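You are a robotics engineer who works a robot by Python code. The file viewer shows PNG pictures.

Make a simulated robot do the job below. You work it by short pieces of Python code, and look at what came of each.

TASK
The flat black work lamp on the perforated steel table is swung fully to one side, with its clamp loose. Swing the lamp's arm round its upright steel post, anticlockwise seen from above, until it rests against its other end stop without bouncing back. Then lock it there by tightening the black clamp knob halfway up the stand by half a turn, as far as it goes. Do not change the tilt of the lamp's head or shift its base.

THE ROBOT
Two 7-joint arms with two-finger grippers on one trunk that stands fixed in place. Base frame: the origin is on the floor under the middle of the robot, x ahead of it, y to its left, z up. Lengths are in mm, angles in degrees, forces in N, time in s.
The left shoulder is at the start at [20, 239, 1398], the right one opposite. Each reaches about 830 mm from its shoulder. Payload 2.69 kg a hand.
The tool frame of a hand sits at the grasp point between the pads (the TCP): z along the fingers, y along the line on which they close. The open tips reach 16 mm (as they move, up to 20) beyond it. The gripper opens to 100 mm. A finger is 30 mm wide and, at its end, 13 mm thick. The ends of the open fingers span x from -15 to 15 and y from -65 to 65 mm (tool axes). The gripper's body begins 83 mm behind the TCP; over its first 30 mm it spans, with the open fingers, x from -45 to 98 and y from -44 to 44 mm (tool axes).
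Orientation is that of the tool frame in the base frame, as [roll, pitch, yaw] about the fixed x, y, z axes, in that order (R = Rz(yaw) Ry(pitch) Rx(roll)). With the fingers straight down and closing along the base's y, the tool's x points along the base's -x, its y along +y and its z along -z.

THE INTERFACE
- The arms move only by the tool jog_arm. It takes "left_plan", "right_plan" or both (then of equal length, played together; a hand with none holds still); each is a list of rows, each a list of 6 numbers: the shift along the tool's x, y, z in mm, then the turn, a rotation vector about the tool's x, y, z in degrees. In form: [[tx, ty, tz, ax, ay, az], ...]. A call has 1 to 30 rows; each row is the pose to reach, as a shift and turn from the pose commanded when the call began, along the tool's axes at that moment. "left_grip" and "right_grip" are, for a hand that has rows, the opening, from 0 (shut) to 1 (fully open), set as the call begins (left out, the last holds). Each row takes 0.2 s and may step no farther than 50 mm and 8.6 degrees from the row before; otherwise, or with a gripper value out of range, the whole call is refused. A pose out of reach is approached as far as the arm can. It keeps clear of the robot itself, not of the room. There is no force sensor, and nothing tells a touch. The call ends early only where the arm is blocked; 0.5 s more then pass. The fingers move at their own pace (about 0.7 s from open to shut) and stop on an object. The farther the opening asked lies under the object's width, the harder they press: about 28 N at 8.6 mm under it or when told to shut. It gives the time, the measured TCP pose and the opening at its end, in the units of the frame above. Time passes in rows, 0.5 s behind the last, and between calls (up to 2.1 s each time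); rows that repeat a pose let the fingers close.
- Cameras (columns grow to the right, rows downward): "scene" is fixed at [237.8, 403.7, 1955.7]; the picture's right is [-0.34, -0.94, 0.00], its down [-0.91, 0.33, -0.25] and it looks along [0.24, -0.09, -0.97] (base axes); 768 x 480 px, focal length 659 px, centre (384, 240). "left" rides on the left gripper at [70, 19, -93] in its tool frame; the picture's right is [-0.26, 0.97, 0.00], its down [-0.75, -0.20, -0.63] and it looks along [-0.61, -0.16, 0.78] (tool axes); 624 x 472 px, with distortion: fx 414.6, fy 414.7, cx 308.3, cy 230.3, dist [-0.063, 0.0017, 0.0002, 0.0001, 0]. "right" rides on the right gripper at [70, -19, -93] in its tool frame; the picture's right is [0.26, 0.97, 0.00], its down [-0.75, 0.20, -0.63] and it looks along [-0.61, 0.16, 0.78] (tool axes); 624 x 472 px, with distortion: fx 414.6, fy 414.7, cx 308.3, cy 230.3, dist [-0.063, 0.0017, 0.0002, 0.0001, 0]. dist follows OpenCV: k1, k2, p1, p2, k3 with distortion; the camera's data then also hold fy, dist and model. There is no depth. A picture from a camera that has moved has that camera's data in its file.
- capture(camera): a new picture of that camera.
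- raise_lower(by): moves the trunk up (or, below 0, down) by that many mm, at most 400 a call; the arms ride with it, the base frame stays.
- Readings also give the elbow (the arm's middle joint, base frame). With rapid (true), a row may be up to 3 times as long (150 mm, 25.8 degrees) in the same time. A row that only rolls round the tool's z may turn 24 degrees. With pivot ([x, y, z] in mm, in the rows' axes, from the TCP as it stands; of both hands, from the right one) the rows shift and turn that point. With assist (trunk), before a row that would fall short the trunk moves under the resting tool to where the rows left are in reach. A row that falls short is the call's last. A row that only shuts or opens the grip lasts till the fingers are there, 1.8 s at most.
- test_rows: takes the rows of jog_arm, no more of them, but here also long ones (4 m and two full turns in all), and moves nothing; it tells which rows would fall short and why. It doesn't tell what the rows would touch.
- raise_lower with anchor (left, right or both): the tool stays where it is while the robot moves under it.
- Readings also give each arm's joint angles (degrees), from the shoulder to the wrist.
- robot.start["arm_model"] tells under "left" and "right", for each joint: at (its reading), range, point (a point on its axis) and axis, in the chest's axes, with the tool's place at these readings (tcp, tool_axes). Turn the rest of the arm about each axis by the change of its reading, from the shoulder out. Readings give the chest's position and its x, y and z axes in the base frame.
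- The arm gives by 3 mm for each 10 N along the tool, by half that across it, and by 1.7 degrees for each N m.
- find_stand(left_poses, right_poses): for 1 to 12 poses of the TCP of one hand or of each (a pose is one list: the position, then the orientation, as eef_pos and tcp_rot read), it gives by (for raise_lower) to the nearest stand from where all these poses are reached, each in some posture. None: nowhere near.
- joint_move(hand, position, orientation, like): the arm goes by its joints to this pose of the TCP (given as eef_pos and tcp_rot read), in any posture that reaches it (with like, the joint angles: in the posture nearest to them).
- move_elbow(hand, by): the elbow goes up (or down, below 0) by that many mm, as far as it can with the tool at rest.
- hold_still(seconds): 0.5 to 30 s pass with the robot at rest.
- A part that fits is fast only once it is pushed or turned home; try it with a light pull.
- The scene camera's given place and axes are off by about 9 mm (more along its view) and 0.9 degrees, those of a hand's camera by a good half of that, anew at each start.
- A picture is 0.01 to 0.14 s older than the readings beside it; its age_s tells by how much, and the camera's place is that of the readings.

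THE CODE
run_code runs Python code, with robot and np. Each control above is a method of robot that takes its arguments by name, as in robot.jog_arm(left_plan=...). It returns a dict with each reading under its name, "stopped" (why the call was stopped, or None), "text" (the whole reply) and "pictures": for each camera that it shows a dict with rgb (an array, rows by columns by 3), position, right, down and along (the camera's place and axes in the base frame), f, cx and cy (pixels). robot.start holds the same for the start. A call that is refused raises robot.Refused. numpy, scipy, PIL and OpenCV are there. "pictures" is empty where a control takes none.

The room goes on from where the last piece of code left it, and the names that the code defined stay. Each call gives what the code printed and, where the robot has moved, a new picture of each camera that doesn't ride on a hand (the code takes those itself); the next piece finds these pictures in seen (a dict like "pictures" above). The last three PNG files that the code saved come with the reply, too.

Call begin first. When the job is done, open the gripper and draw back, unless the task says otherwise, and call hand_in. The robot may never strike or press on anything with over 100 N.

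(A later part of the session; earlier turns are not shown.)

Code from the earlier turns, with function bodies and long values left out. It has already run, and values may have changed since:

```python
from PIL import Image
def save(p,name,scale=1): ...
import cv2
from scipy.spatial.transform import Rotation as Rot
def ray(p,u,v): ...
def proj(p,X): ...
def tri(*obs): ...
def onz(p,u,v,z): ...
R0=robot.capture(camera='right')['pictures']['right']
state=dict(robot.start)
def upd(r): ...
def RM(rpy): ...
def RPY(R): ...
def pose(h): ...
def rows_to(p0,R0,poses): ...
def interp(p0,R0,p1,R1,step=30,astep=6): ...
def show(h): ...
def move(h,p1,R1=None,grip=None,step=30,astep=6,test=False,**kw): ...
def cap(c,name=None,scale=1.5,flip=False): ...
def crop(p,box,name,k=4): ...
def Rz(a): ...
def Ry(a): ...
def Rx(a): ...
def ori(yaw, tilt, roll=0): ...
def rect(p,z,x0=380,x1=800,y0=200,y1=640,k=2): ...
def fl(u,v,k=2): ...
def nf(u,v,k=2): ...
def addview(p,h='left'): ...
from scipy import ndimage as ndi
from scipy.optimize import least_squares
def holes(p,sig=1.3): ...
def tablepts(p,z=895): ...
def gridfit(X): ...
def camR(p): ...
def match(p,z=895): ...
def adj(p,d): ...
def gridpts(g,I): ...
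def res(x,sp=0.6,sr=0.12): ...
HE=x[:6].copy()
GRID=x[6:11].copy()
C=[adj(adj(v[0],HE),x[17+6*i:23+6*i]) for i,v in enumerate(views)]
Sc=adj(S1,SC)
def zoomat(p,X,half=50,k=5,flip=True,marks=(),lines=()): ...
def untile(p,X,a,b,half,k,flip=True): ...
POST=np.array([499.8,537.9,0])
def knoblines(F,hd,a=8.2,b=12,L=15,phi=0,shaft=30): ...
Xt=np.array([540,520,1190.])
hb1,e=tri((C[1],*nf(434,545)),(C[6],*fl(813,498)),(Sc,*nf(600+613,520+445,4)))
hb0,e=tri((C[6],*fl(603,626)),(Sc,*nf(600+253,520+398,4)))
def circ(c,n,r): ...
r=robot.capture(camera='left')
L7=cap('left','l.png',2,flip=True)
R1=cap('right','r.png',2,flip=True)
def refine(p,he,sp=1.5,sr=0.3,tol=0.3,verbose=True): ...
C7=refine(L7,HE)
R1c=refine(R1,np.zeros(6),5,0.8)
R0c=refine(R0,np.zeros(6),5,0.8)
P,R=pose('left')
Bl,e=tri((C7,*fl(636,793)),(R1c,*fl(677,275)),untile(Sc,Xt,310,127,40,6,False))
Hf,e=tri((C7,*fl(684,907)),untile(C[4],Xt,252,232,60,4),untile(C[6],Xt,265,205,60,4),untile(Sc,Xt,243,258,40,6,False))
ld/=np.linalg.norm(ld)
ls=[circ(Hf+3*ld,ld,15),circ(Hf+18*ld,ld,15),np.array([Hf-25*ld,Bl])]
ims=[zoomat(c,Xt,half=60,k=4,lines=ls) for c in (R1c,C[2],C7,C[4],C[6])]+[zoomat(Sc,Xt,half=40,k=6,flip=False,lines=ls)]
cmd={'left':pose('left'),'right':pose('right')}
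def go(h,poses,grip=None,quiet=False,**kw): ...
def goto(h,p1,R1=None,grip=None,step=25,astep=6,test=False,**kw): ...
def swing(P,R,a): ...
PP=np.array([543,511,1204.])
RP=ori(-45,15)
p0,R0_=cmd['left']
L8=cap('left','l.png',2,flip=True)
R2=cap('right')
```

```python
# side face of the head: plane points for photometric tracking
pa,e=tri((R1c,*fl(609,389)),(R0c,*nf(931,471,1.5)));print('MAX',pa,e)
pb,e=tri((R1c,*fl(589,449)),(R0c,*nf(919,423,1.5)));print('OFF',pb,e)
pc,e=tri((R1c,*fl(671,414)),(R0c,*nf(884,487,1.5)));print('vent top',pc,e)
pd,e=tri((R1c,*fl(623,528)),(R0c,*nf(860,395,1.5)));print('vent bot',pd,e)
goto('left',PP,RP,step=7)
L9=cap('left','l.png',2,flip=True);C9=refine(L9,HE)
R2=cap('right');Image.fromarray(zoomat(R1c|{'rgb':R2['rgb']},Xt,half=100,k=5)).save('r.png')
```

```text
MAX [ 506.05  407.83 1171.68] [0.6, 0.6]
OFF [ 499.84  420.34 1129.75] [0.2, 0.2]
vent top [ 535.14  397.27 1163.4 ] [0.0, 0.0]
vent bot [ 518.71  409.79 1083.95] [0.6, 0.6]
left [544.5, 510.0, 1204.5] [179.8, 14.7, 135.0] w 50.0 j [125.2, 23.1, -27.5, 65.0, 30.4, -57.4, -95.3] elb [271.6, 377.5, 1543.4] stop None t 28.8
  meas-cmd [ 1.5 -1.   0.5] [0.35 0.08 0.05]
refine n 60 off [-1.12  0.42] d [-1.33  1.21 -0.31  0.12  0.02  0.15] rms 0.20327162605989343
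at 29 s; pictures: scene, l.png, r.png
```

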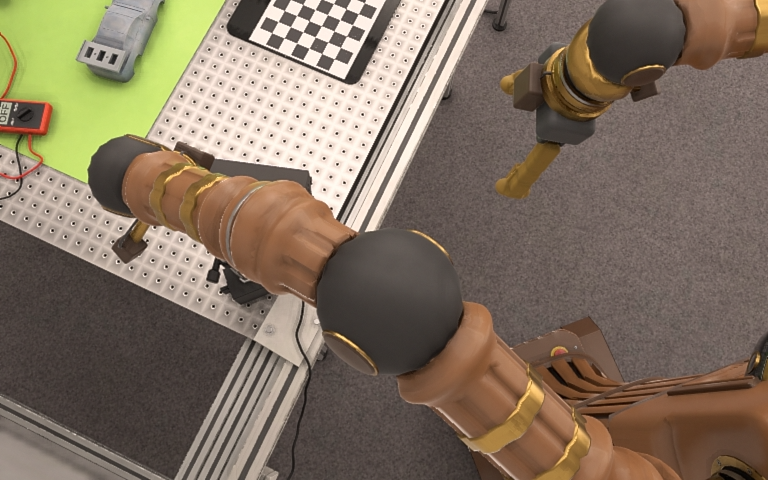

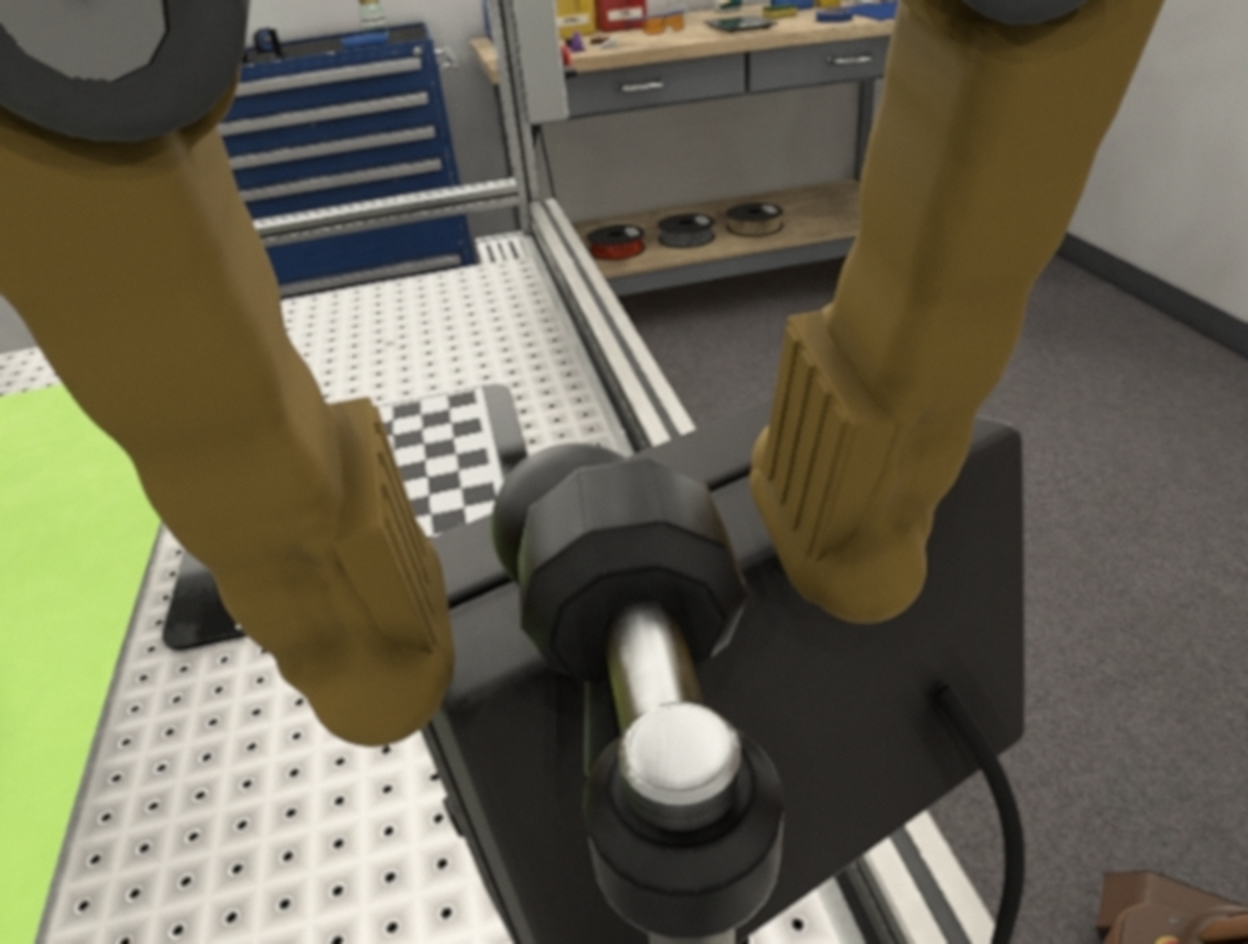

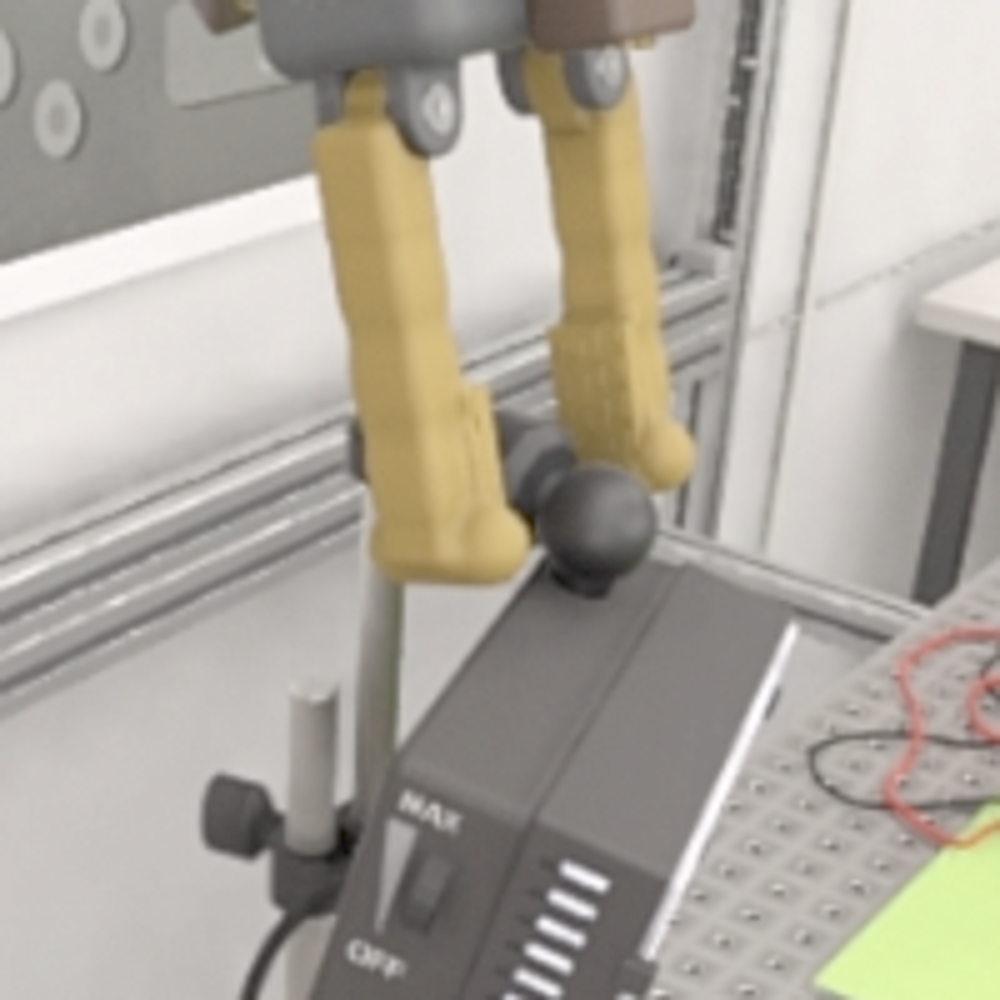

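```python
nS=np.array([-0.477,-0.879,0]);dS=-606
poly=np.array([fl(*q) for q in [(598,378),(690,408),(642,540),(604,522),(562,490)]],np.float32)
m=np.zeros((472,624),np.uint8);cv2.fillPoly(m,[np.round(poly).astype(np.int32)],1)
vv,uu=np.nonzero(m)
FP=[]
for u,v in zip(uu,vv):
    o,d=ray(R1c,u,v);FP.append(o+d*(dS-o@nS)/(d@nS))
FP=np.array(FP)
def gray(p,s=0.8): return ndi.gaussian_filter(p['rgb'].astype(np.float32).mean(2),s)
FT=gray(R1)[vv,uu];FT=(FT-FT.mean())/FT.std()
def rotP(X,a): return (np.array(X)-POST)@Rz(a).T+POST
from scipy.optimize import minimize
def angle(rgb,guess,cam=None,span=6):
    cam=cam or R1c
    g=gray({'rgb':rgb})
    def sc(a,dz=0):
        uv=proj(cam,rotP(FP,a)+[0,0,dz]);t=ndi.map_coordinates(g,[uv[:,1],uv[:,0]],order=1);return ((t-t.mean())/t.std()*FT).mean()
    best=max((sc(a,dz),a,dz) for a in np.arange(guess-span,guess+span,0.4) for dz in (-3,-1.5,0,1.5,3))
    s=minimize(lambda x:-sc(*x),best[1:],method='Nelder-Mead',options=dict(xatol=0.01,fatol=1e-5,initial_simplex=np.array(best[1:])+[[0,0],[0.3,0],[0,0.7]]))
    return s.x[0],s.x[1],-s.fun
print(angle(R2['rgb'],0))
go('left',[cmd['left']]*2,grip=0.39)
th=0;lam=0;log=[]
def stepto(a,n=3):
    global th,lam
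    r=go('left',[swing(PP,RP,t) for t in np.linspace(th,a,n+1)[1:]],quiet=True);th=a
    p=cap('right');lam,dz,s=angle(p['rgb'],lam+1)
    P,R=pose('left');e=Rz(-th)@(P-cmd['left'][0])
    log.append((th,lam));print(f'hand {th:.1f} lamp {lam:.2f} lag {th-lam:.2f} dz {dz:.1f} ncc {s:.2f} w {state["left_width"]} tang.err {e@[0.707,0.707,0]:.1f}')
    return p
for a in np.arange(2,11,2):
    p=stepto(a)
    if th-lam>8:break
L10=cap('left','l.png',2,flip=True)
Image.fromarray(zoomat(R1c|{'rgb':p['rgb']},Xt+[0,0,-50],half=125,k=4)).save('r.png')
```

```text
(np.float64(-0.05405979752540056), np.float64(0.0008308351039886667), np.float64(0.9986382722854614))
left [544.1, 509.5, 1204.1] [179.8, 14.8, 134.8] w 39.3 j [125.1, 23.1, -27.5, 64.9, 30.4, -57.5, -95.3] elb [271.6, 377.5, 1543.4] stop None t 29.5
  meas-cmd [ 1.1 -1.5  0.1] [ 0.28  0.   -0.15]
hand 2.0 lamp -0.09 lag 2.09 dz 0.1 ncc 1.00 w 39.3 tang.err -0.8
hand 4.0 lamp -0.04 lag 4.04 dz 0.0 ncc 1.00 w 39.3 tang.err 0.1
hand 6.0 lamp 1.54 lag 4.46 dz -0.0 ncc 0.99 w 39.4 tang.err -0.4
hand 8.0 lamp 3.23 lag 4.77 dz 0.0 ncc 0.99 w 39.2 tang.err 0.0
hand 10.0 lamp 5.30 lag 4.70 dz -0.0 ncc 0.99 w 39.2 tang.err -1.2
at 35 s; pictures: scene, l.png, r.png
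```

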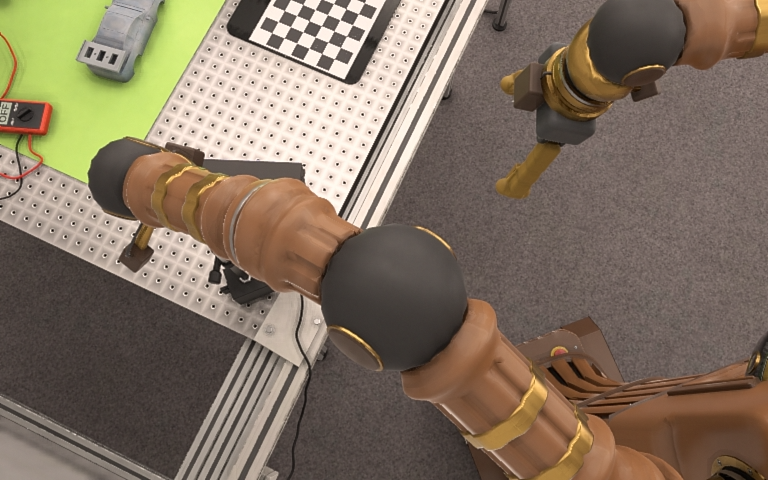

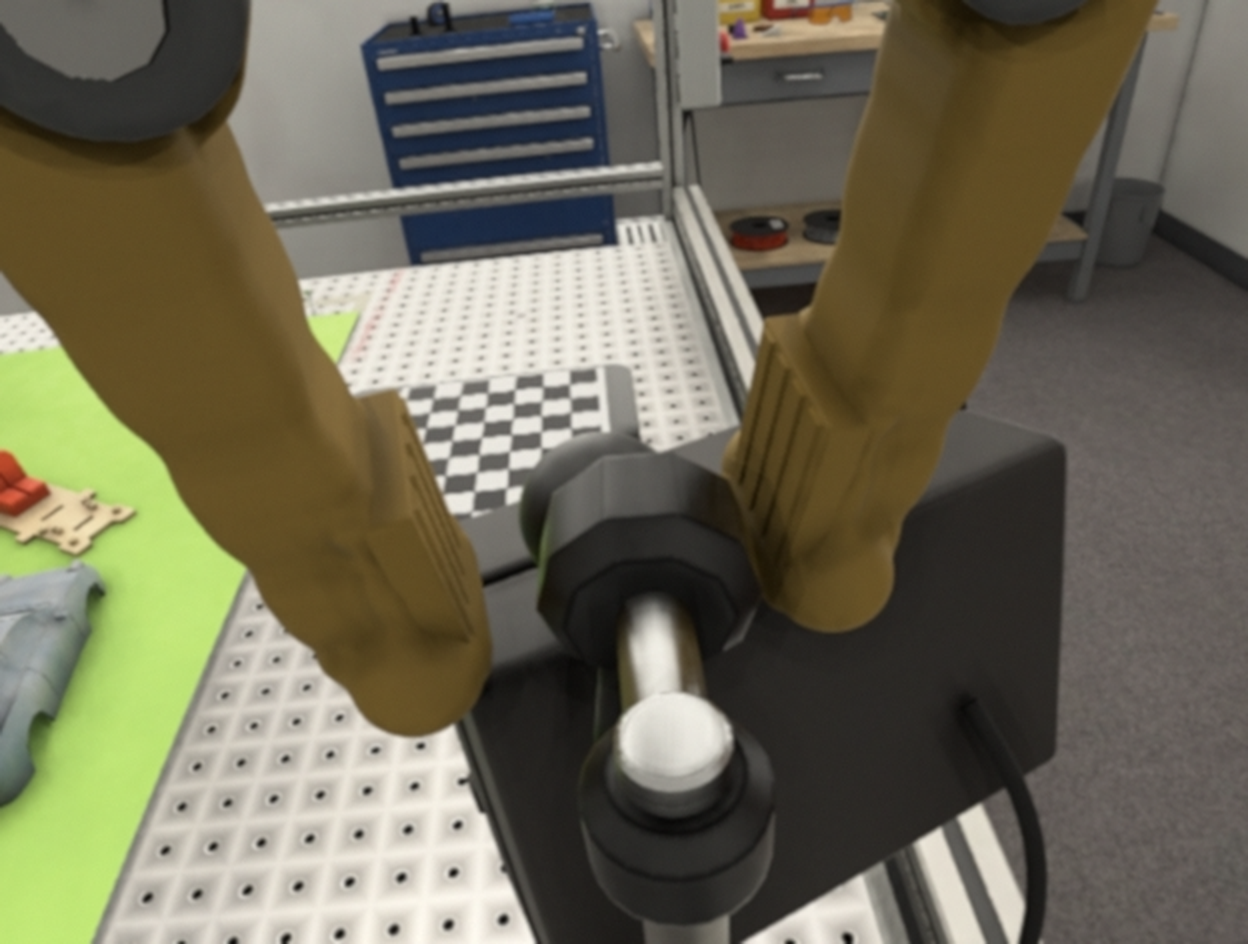

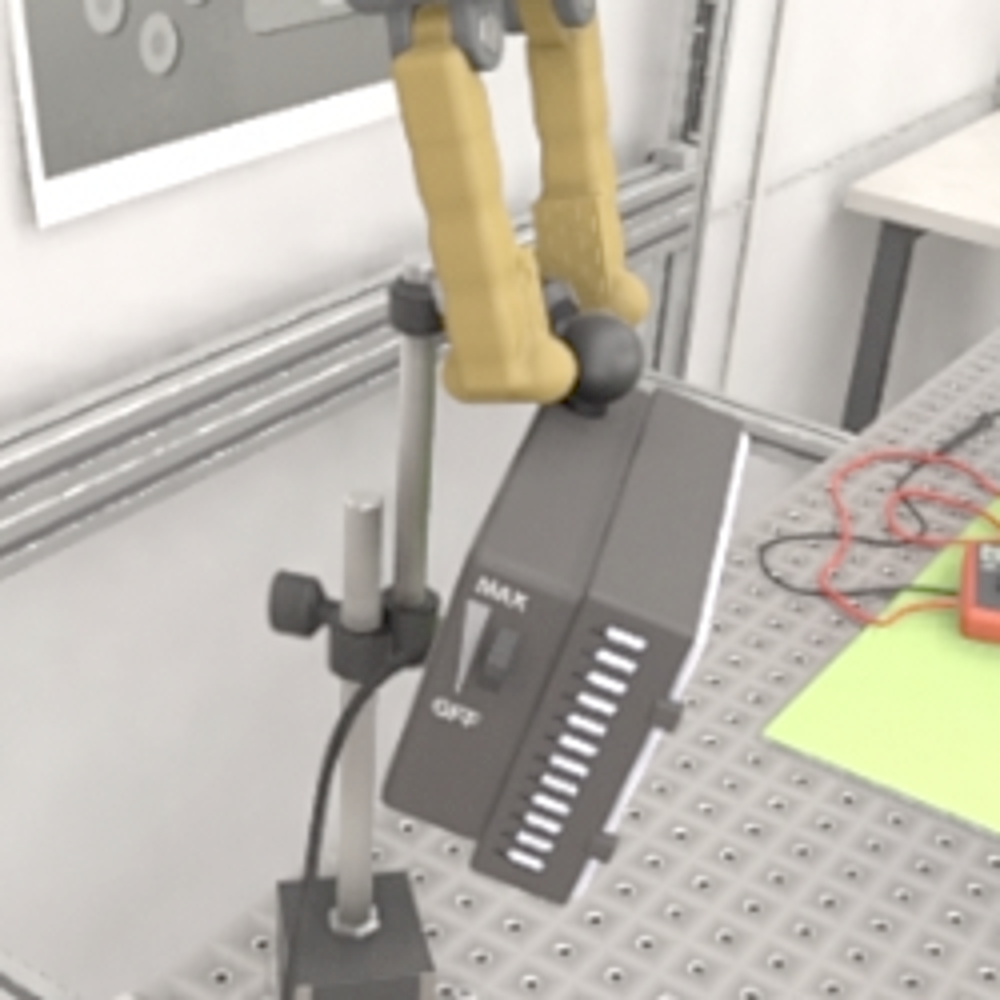

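```python
def shift(rgb,X,h=7,ref=None,cam=None):
    cam=cam or R1c;ref=R1['rgb'] if ref is None else ref
    u,v=np.round(proj(cam,X)).astype(int)
    a=gray({'rgb':ref});b=gray({'rgb':rgb})
    T=a[v-h:v+h+1,u-h:u+h+1];M=cv2.matchTemplate(b[v-h-6:v+h+7,u-h-6:u+h+7],T,cv2.TM_CCOEFF_NORMED)
    j,i=np.unravel_index(M.argmax(),M.shape)
    if 0<i<12 and 0<j<12:
        return np.array([i-6+0.5*(M[j,i-1]-M[j,i+1])/(M[j,i-1]-2*M[j,i]+M[j,i+1]),j-6+0.5*(M[j-1,i]-M[j+1,i])/(M[j-1,i]-2*M[j,i]+M[j+1,i])])
    return np.array([i-6,j-6.])
def run(maxa,d=1.5):
    while th<maxa:
        l0=lam;p=stepto(th+d)
        s1=shift(p['rgb'],[499.9,537.7,1131]);s2=shift(p['rgb'],[499.8,538,956]);print('     post top',s1,'nut',s2)
        if lam-l0<0.55*d or np.abs(s1).max()>1.2: print('halt');break
    return p
p=run(40)
L10=cap('left','l.png',1.5,flip=True)
Image.fromarray(zoomat(R1c|{'rgb':p['rgb']},Xt+[0,0,-120],half=160,k=3)).save('r.png')
```

```text
hand 11.5 lamp 6.82 lag 4.68 dz -0.0 ncc 0.99 w 39.2 tang.err -1.5
     post top [ 0.08 -0.16] nut [ 0.03 -0.  ]
hand 13.0 lamp 7.76 lag 5.24 dz -0.1 ncc 0.99 w 39.2 tang.err -1.4
     post top [ 0.1  -0.54] nut [-0.09 -0.04]
hand 14.5 lamp 9.51 lag 4.99 dz -0.0 ncc 0.99 w 39.2 tang.err -0.1
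     post top [ 0.29 -0.54] nut [ 0.03 -0.02]
hand 16.0 lamp 10.92 lag 5.08 dz 0.0 ncc 0.99 w 39.2 tang.err 0.1
     post top [ 0.26 -0.4 ] nut [ 0.04 -0.02]
hand 17.5 lamp 12.54 lag 4.96 dz -0.0 ncc 0.99 w 39.2 tang.err -0.4
     post top [ 0.25 -0.44] nut [ 0.03 -0.01]
hand 19.0 lamp 14.03 lag 4.97 dz -0.1 ncc 0.99 w 39.2 tang.err -0.1
     post top [ 0.28 -0.77] nut [-0.06 -0.02]
hand 20.5 lamp 16.02 lag 4.48 dz -0.1 ncc 0.99 w 39.2 tang.err -0.7
     post top [ 0.31 -0.66] nut [-0.06 -0.01]
hand 22.0 lamp 16.66 lag 5.34 dz -0.1 ncc 0.99 w 39.2 tang.err -0.3
     post top [ 0.32 -0.46] nut [-0.04 -0.01]
halt
at 43 s; pictures: scene, l.png, r.png
```

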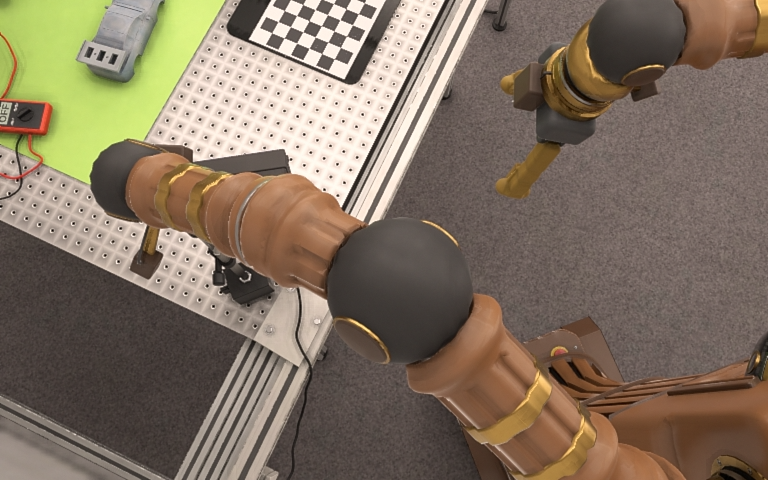

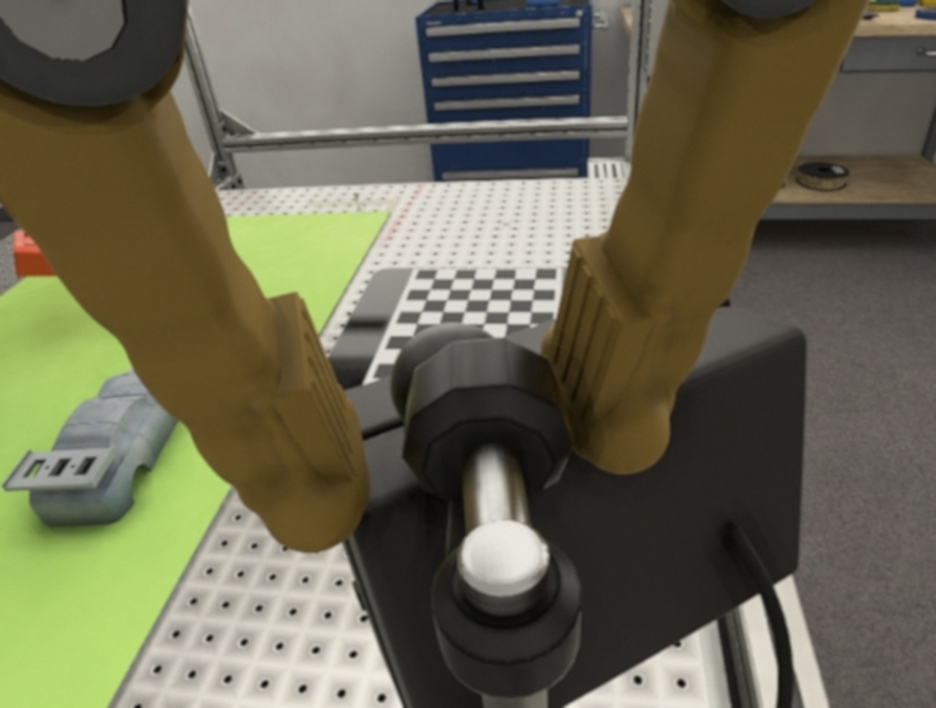

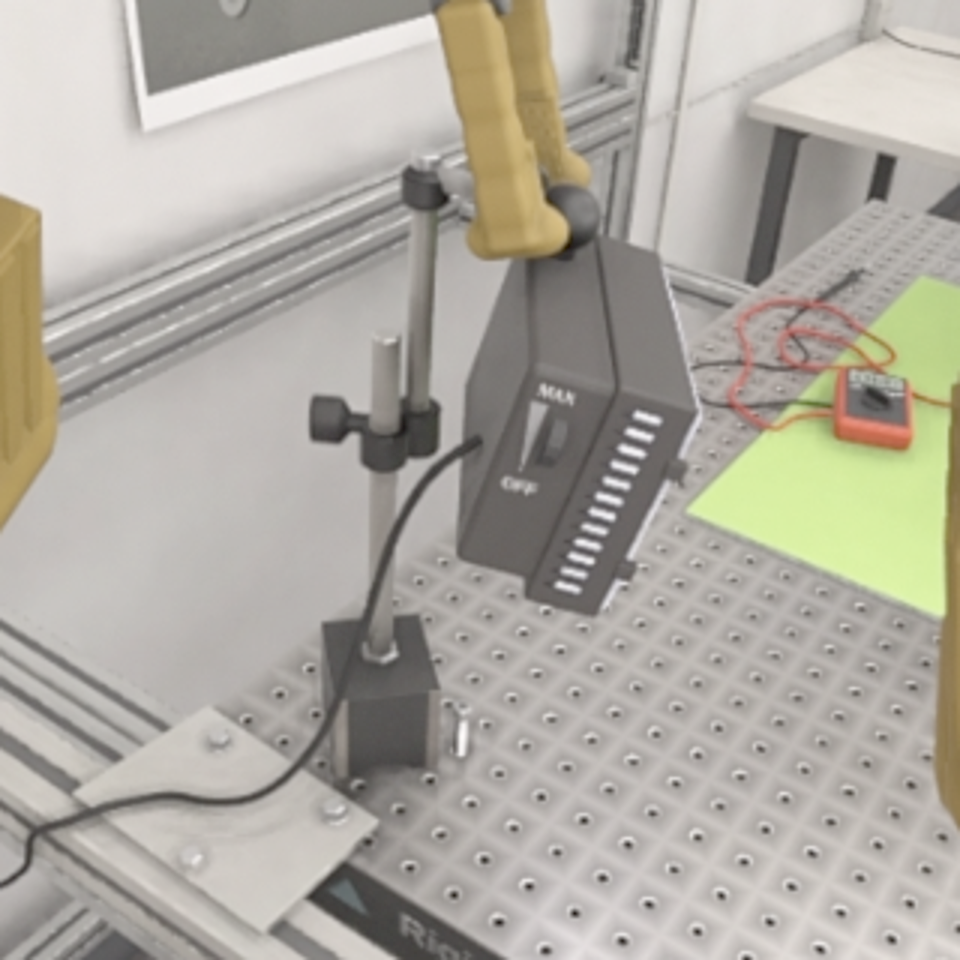

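```python
def run(maxa,d=1.5):
    while th<maxa:
        base=np.median([a-b for a,b in log[-6:]])
        p=stepto(th+d)
        s2=shift(p['rgb'],[499.8,538,956])
        if th-lam>base+1.0 or np.abs(s2).max()>0.7: print('halt',s2);break
    print('post top',shift(p['rgb'],[499.9,537.7,1131]),'nut',s2)
    return p
p=run(50)
L10=cap('left','l.png',1.5,flip=True)
Image.fromarray(zoomat(R1c|{'rgb':p['rgb']},Xt+[0,0,-120],half=160,k=3)).save('r.png')
```

```text
hand 23.5 lamp 17.69 lag 5.81 dz -0.1 ncc 0.98 w 39.2 tang.err -1.4
hand 25.0 lamp 19.85 lag 5.15 dz 0.3 ncc 0.98 w 39.2 tang.err -1.8
hand 26.5 lamp 21.71 lag 4.79 dz -0.1 ncc 0.98 w 39.2 tang.err -0.7
hand 28.0 lamp 22.53 lag 5.47 dz -0.1 ncc 0.98 w 39.2 tang.err -1.1
hand 29.5 lamp 24.41 lag 5.09 dz -0.2 ncc 0.98 w 39.2 tang.err -0.7
hand 31.0 lamp 25.83 lag 5.17 dz -0.1 ncc 0.97 w 39.6 tang.err -0.7
hand 32.5 lamp 27.18 lag 5.32 dz -0.0 ncc 0.97 w 39.3 tang.err -0.8
hand 34.0 lamp 29.29 lag 4.71 dz -0.1 ncc 0.97 w 39.3 tang.err -1.3
hand 35.5 lamp 30.53 lag 4.97 dz -0.1 ncc 0.97 w 39.3 tang.err 0.2
hand 37.0 lamp 31.74 lag 5.26 dz 0.0 ncc 0.96 w 39.3 tang.err -2.4
hand 38.5 lamp 32.94 lag 5.56 dz 0.2 ncc 0.96 w 39.3 tang.err -2.0
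hand 40.0 lamp 35.07 lag 4.93 dz -0.2 ncc 0.96 w 39.3 tang.err -1.4
hand 41.5 lamp 36.32 lag 5.18 dz -0.1 ncc 0.96 w 39.3 tang.err -0.9
hand 43.0 lamp 37.37 lag 5.63 dz 0.0 ncc 0.95 w 39.3 tang.err -1.5
hand 44.5 lamp 39.03 lag 5.47 dz -0.3 ncc 0.95 w 39.3 tang.err -2.2
hand 46.0 lamp 41.51 lag 4.49 dz 0.0 ncc 0.94 w 39.3 tang.err -0.5
hand 47.5 lamp 42.35 lag 5.15 dz 0.0 ncc 0.94 w 39.3 tang.err -0.6
hand 49.0 lamp 42.89 lag 6.11 dz 0.1 ncc 0.93 w 39.3 tang.err -1.4
hand 50.5 lamp 45.44 lag 5.06 dz -0.2 ncc 0.94 w 39.3 tang.err -0.2
post top [-3.99 -0.64] nut [ 0.25 -0.09]
at 63 s; pictures: scene, l.png, r.png
```

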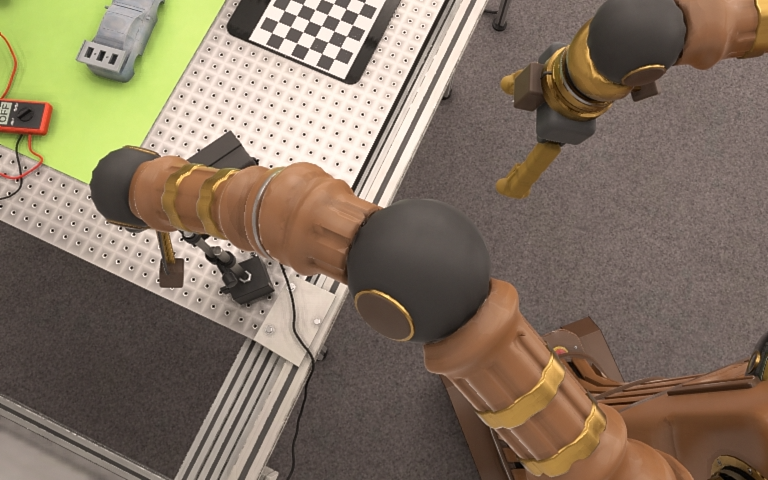

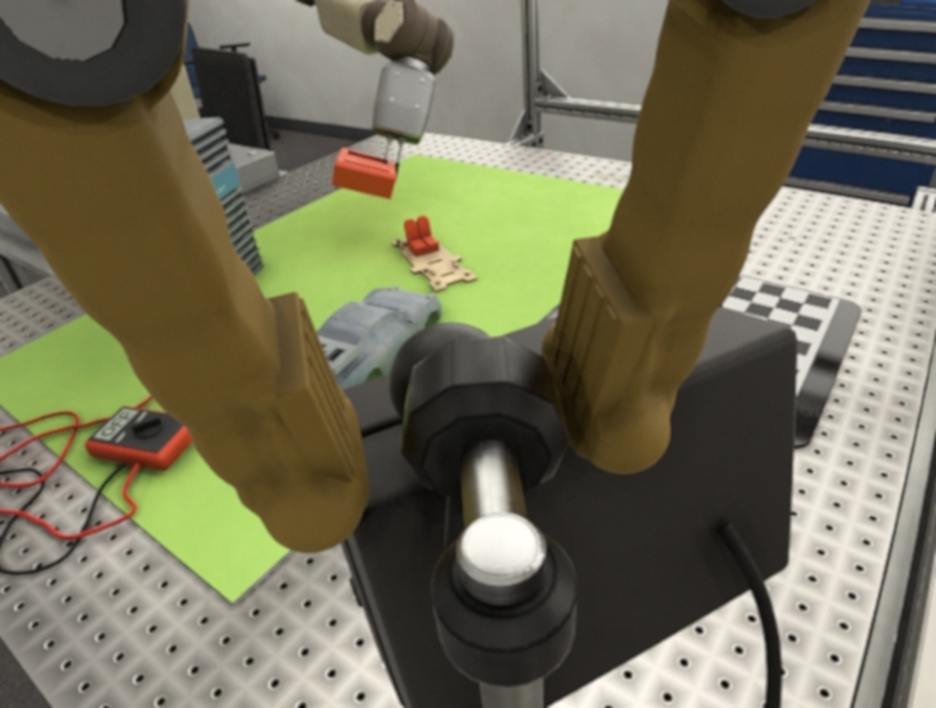

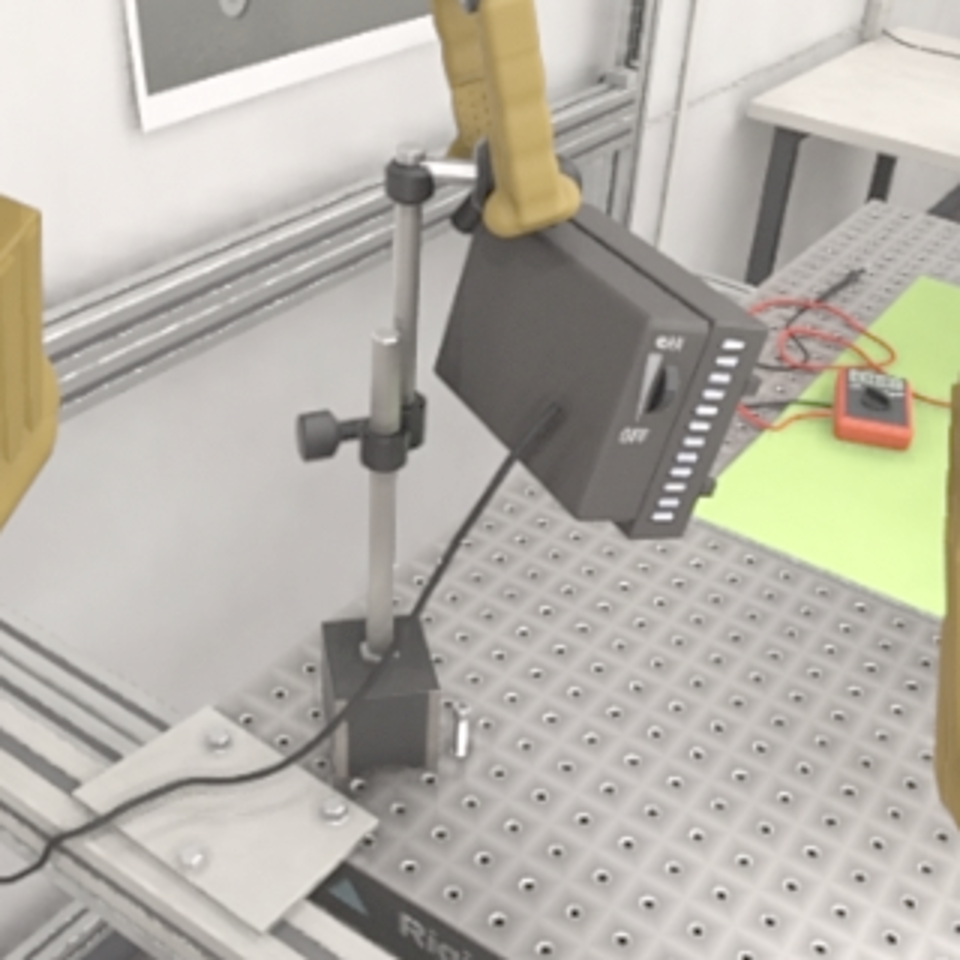

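```python
def angle(rgb,guess,cam=None,span=6):
    cam=cam or R1c
    g=gray({'rgb':rgb},0.6)
    def sc(a):
        uv=proj(cam,rotP(FP,a));t=ndi.map_coordinates(g,[uv[:,1],uv[:,0]],order=1);return ((t-t.mean())/t.std()*FT).mean()
    b=max((sc(a),a) for a in np.arange(guess-span,guess+span,0.3))[1]
    s,b=max((sc(a),a) for a in np.arange(b-0.3,b+0.3,0.02))
    return b,0,s
def run(maxa,d=1.5):
    while th<maxa:
        base=np.median([a-b for a,b in log[-8:]])
        p=stepto(th+d)
        s2=shift(p['rgb'],[540,540,897],h=8)
        if th-lam>base+1.1: print('halt');break
    return p
p=run(68)
L10=cap('left','l.png',1.5,flip=True)
Image.fromarray(zoomat(R1c|{'rgb':p['rgb']},Xt+[0,0,-120],half=160,k=3)).save('r.png')
```

```text
hand 52.0 lamp 46.92 lag 5.08 dz 0.0 ncc 0.94 w 39.3 tang.err -2.4
hand 53.5 lamp 48.28 lag 5.22 dz 0.0 ncc 0.94 w 39.6 tang.err -0.4
hand 55.0 lamp 49.98 lag 5.02 dz 0.0 ncc 0.93 w 39.6 tang.err -0.8
hand 56.5 lamp 51.36 lag 5.14 dz 0.0 ncc 0.93 w 39.2 tang.err -1.6
hand 58.0 lamp 52.94 lag 5.06 dz 0.0 ncc 0.92 w 39.2 tang.err -1.3
hand 59.5 lamp 54.28 lag 5.22 dz 0.0 ncc 0.92 w 39.2 tang.err -1.2
hand 61.0 lamp 55.12 lag 5.88 dz 0.0 ncc 0.92 w 39.3 tang.err -2.1
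hand 62.5 lamp 56.74 lag 5.76 dz 0.0 ncc 0.91 w 39.3 tang.err -1.5
hand 64.0 lamp 58.76 lag 5.24 dz 0.0 ncc 0.91 w 39.3 tang.err -1.5
hand 65.5 lamp 60.20 lag 5.30 dz 0.0 ncc 0.90 w 39.3 tang.err -2.3
hand 67.0 lamp 61.36 lag 5.64 dz 0.0 ncc 0.90 w 39.5 tang.err -2.5
hand 68.5 lamp 63.76 lag 4.74 dz 0.0 ncc 0.89 w 39.5 tang.err -1.6
at 74 s; pictures: scene, l.png, r.png
```

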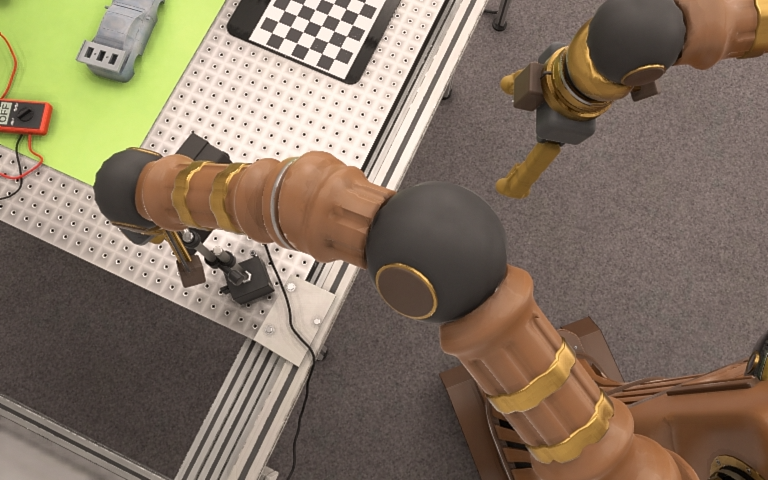

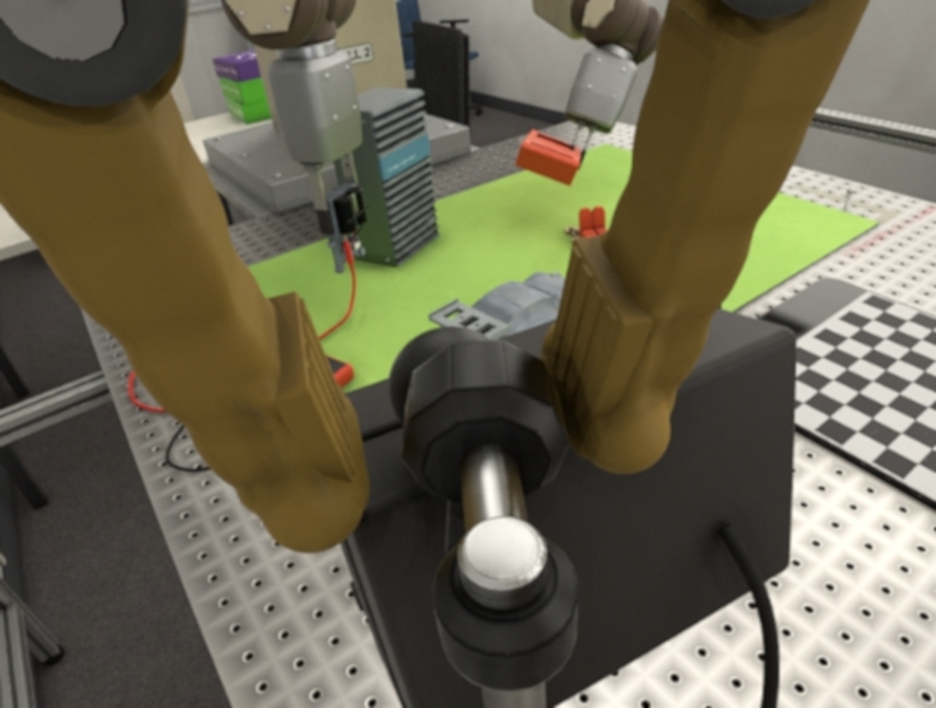

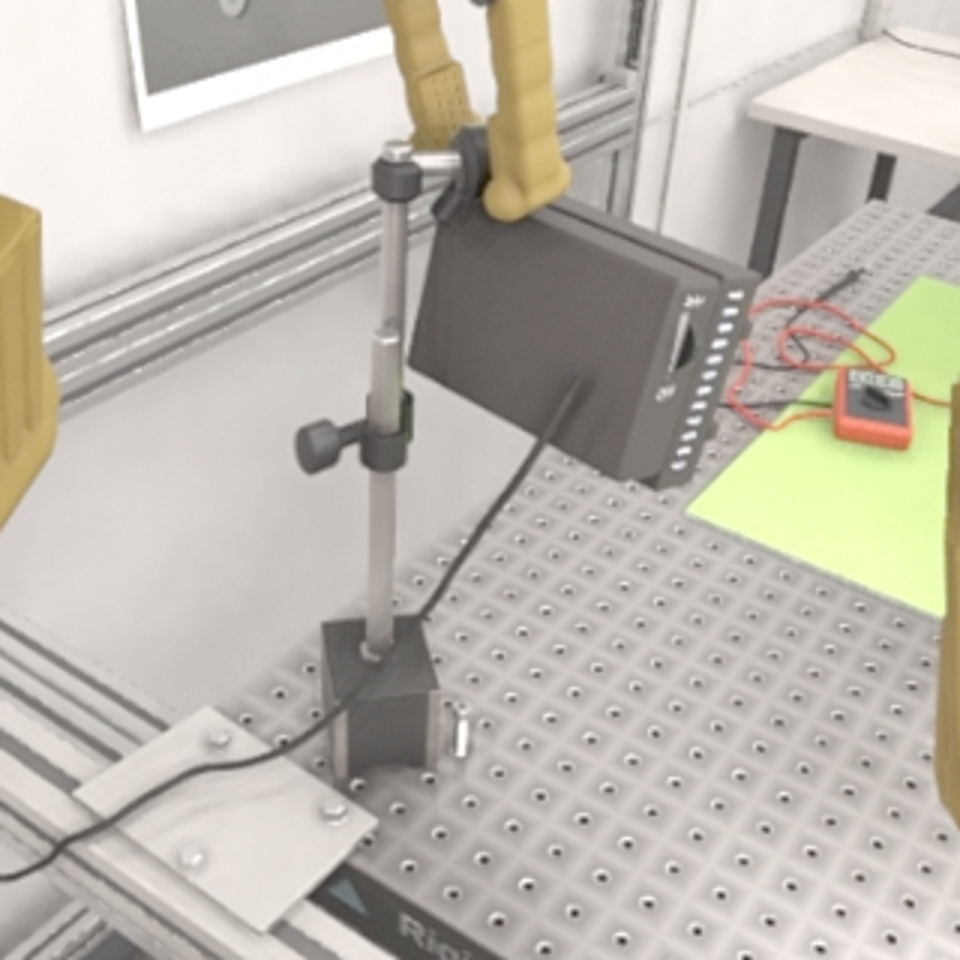

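```python
p=run(81)
L10=cap('left','l.png',1.5,flip=True)
Image.fromarray(zoomat(R1c|{'rgb':p['rgb']},Xt+[0,0,-120],half=160,k=3)).save('r.png')
```

```text
hand 70.0 lamp 64.18 lag 5.82 dz 0.0 ncc 0.89 w 39.5 tang.err -0.6
hand 71.5 lamp 66.68 lag 4.82 dz 0.0 ncc 0.88 w 39.5 tang.err -1.0
hand 73.0 lamp 67.18 lag 5.82 dz 0.0 ncc 0.87 w 39.5 tang.err -2.0
hand 74.5 lamp 70.30 lag 4.20 dz 0.0 ncc 0.85 w 39.5 tang.err -0.8
hand 76.0 lamp 70.92 lag 5.08 dz 0.0 ncc 0.85 w 39.7 tang.err -1.9
hand 77.5 lamp 72.94 lag 4.56 dz 0.0 ncc 0.82 w 39.1 tang.err 0.3
hand 79.0 lamp 74.02 lag 4.98 dz 0.0 ncc 0.83 w 39.1 tang.err -2.1
hand 80.5 lamp 75.56 lag 4.94 dz 0.0 ncc 0.80 w 39.1 tang.err -1.6
hand 82.0 lamp 77.12 lag 4.88 dz 0.0 ncc 0.78 w 39.1 tang.err -1.0
at 81 s; pictures: scene, l.png, r.png
```

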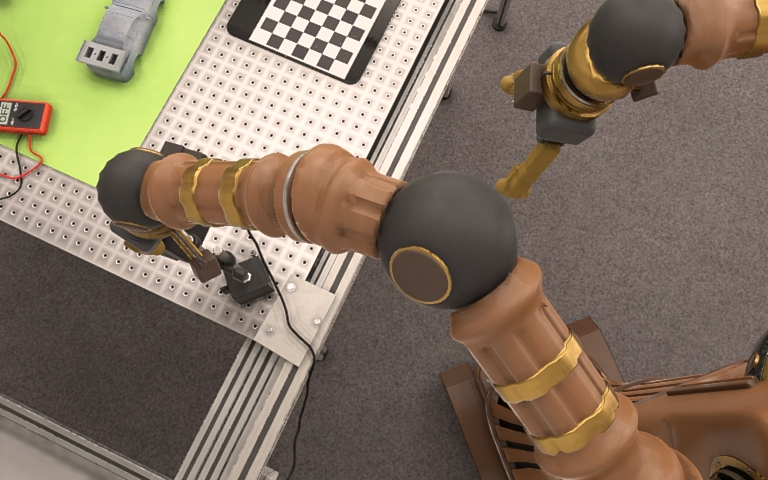

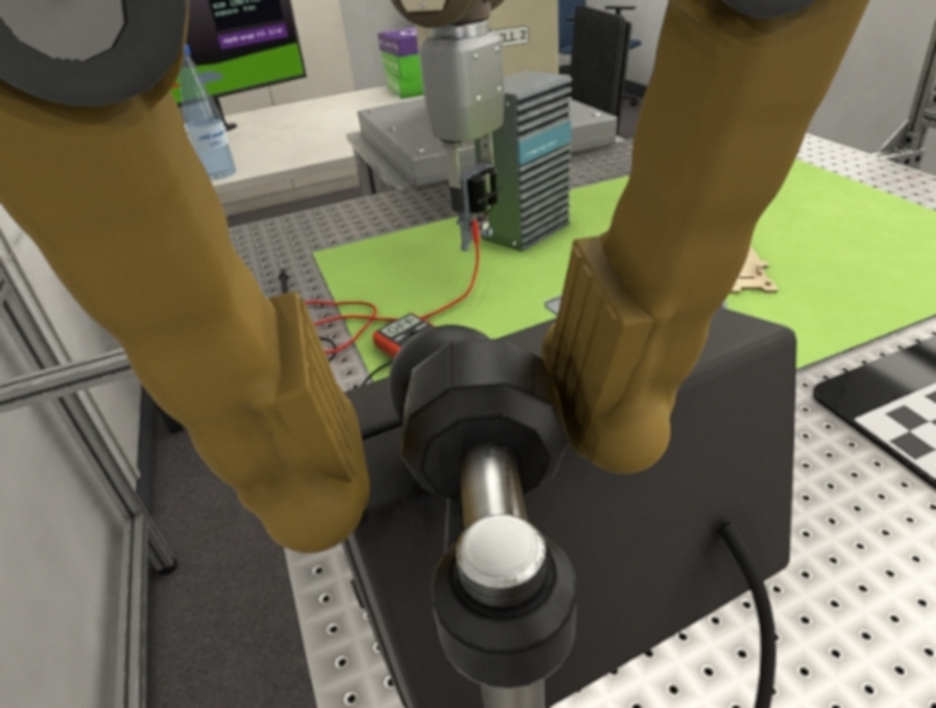

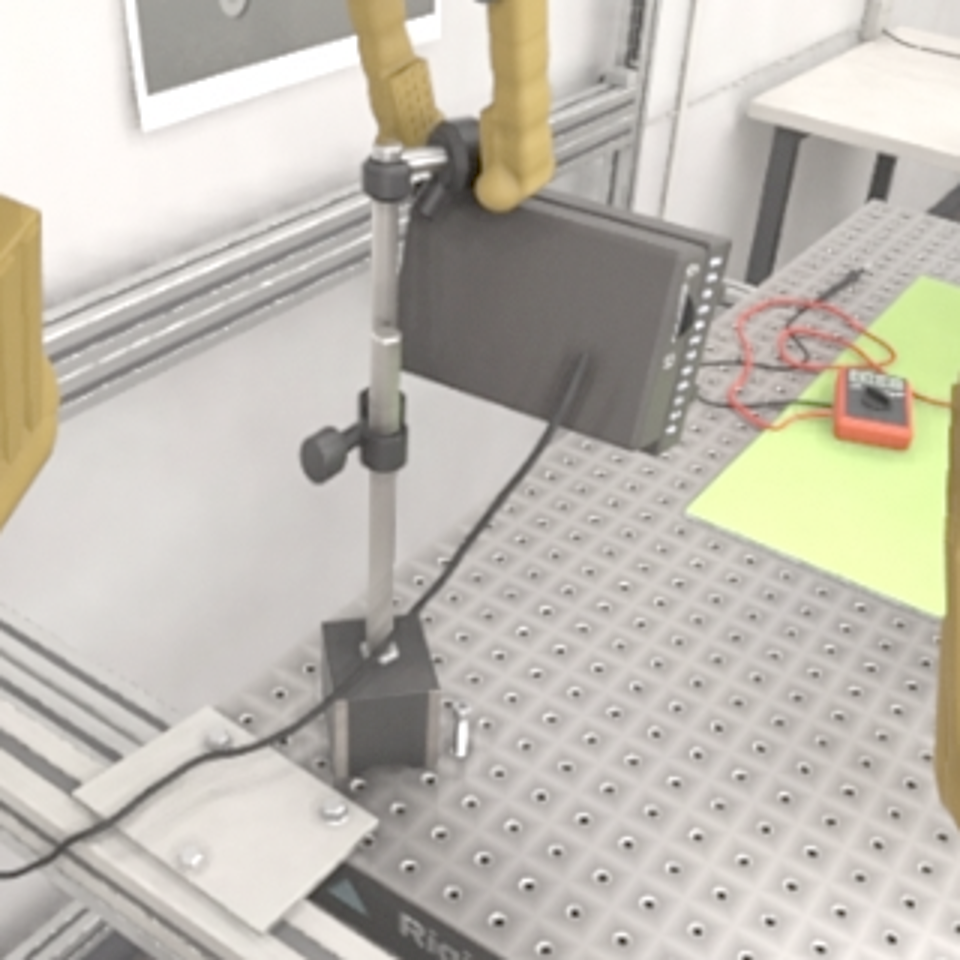

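```python
angle_side=angle
tt=np.r_[np.linspace(0.25,0.62,30),np.linspace(0.82,0.96,20)][:,None]
EDGE=hb0+(hb1-hb0)*tt
def edge_angle(rgb,guess,cam=None,span=5):
    cam=cam or R1c
    g=gray({'rgb':rgb},0.8)
    def sc(a):
        f=lambda dz:(lambda uv:ndi.map_coordinates(g,[uv[:,1],uv[:,0]],order=3,prefilter=False))(proj(cam,rotP(EDGE,a)+[0,0,dz]))
        return (f(-1.5)-f(1.5)).mean()
    b=max((sc(a),a) for a in np.arange(guess-span,guess+span,0.3))[1]
    s,b=max((sc(a),a) for a in np.arange(b-0.3,b+0.3,0.03))
    return b,0,s
e0=edge_angle(p['rgb'],77);print(e0,angle_side(p['rgb'],77))
EOFF=77.12-e0[0]
def angle(rgb,guess):
    a,_,s=edge_angle(rgb,guess-EOFF);return a+EOFF,0,s
p=run(95)
L10=cap('left','l.png',1.5,flip=True)
Image.fromarray(zoomat(R1c|{'rgb':p['rgb']},Xt+[0,0,-120],half=160,k=3,marks=rotP(EDGE[::6],lam-EOFF))).save('r.png')
```

```text
(np.float64(75.23999999999998), 0, np.float32(69.70104)) (np.float64(77.11999999999986), 0, np.float32(0.78152525))
hand 83.5 lamp 79.15 lag 4.35 dz 0.0 ncc 69.05 w 39.1 tang.err -1.1
hand 85.0 lamp 79.77 lag 5.23 dz 0.0 ncc 69.78 w 39.6 tang.err -1.9
hand 86.5 lamp 79.79 lag 6.71 dz 0.0 ncc 69.65 w 39.6 tang.err -3.0
halt
at 84 s; pictures: scene, l.png, r.png
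```

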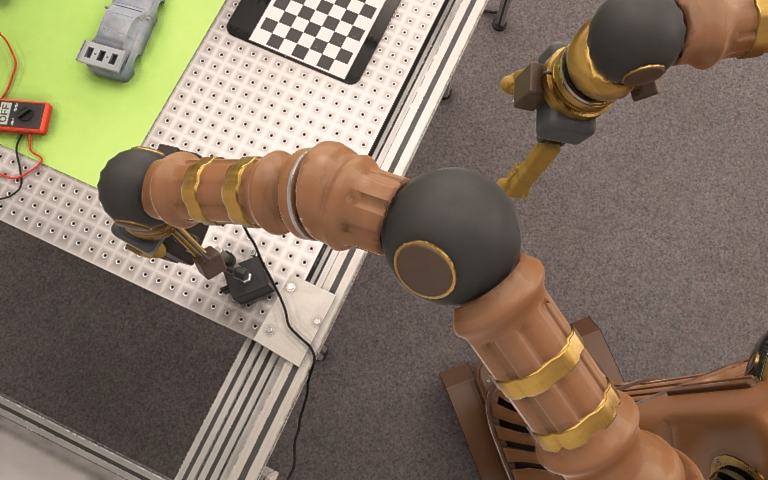

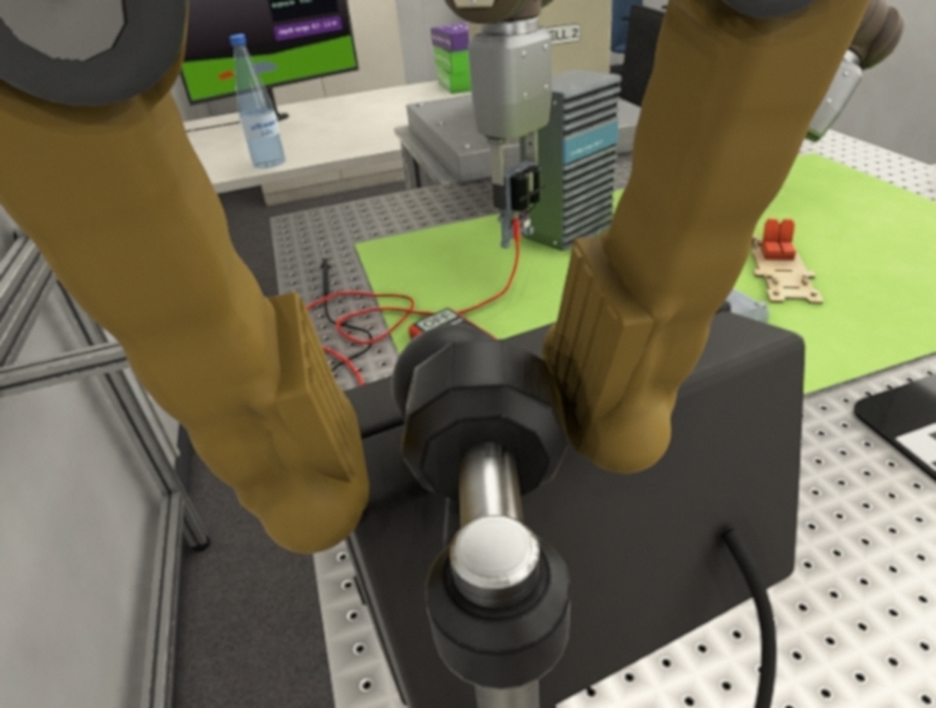

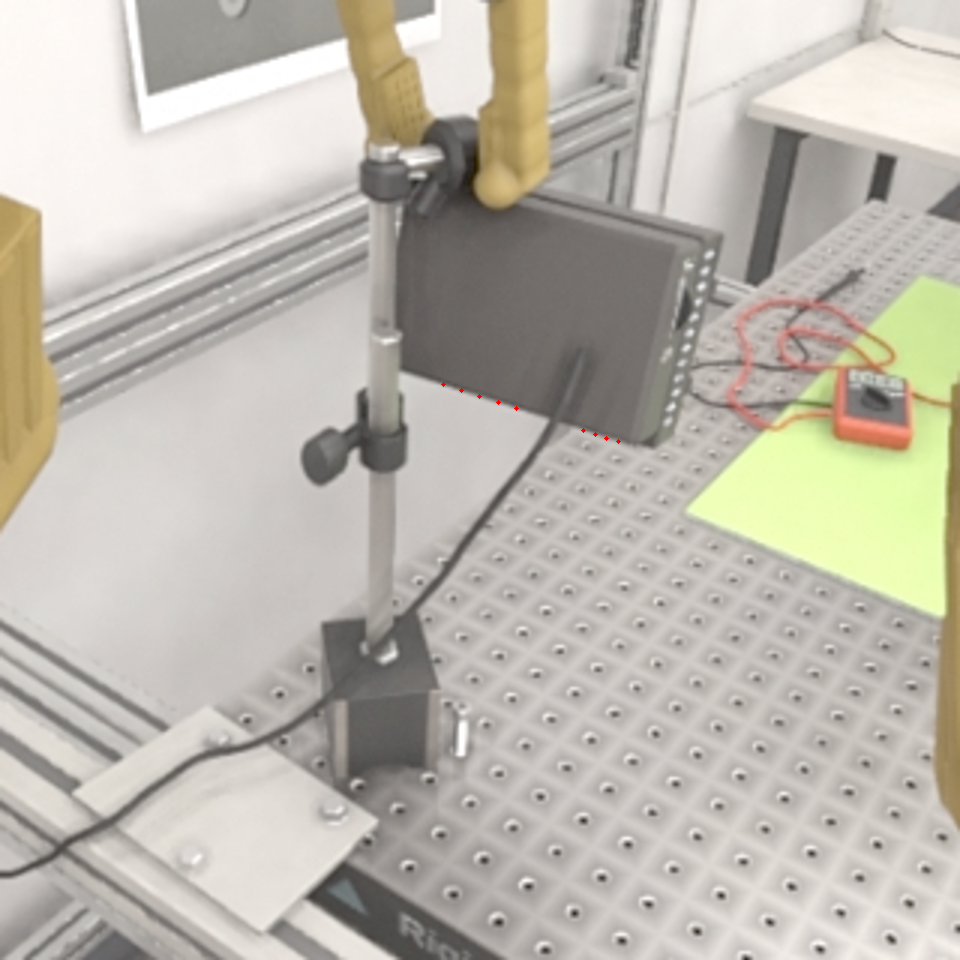

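```python
p=stepto(87.7);print(angle_side(p['rgb'],80),shift(p['rgb'],[499.8,538,956]))
Pstop=p
for a in (86,84,82):
    p=stepto(a);print(angle_side(p['rgb'],80))
upd(robot.hold_still(seconds=3))
p=cap('right');print(angle(p['rgb'],80),angle_side(p['rgb'],80))
L10=cap('left','l.png',1.5,flip=True)
```

```text
hand 87.7 lamp 79.81 lag 7.89 dz 0.0 ncc 69.32 w 39.9 tang.err -2.6
(np.float64(80.39999999999986), 0, np.float32(0.73178667)) [0.45 0.47]
hand 86.0 lamp 79.77 lag 6.23 dz 0.0 ncc 71.87 w 39.6 tang.err -2.2
(np.float64(79.99999999999989), 0, np.float32(0.7600123))
hand 84.0 lamp 79.76 lag 4.24 dz 0.0 ncc 67.56 w 39.6 tang.err -0.6
(np.float64(80.03999999999988), 0, np.float32(0.7544246))
hand 82.0 lamp 79.72 lag 2.28 dz 0.0 ncc 68.81 w 39.5 tang.err -1.6
(np.float64(79.9599999999999), 0, np.float32(0.7597132))
(np.float64(79.76999999999997), 0, np.float32(70.78713)) (np.float64(79.85999999999991), 0, np.float32(0.7485423))
at 91 s; pictures: scene, l.png
```

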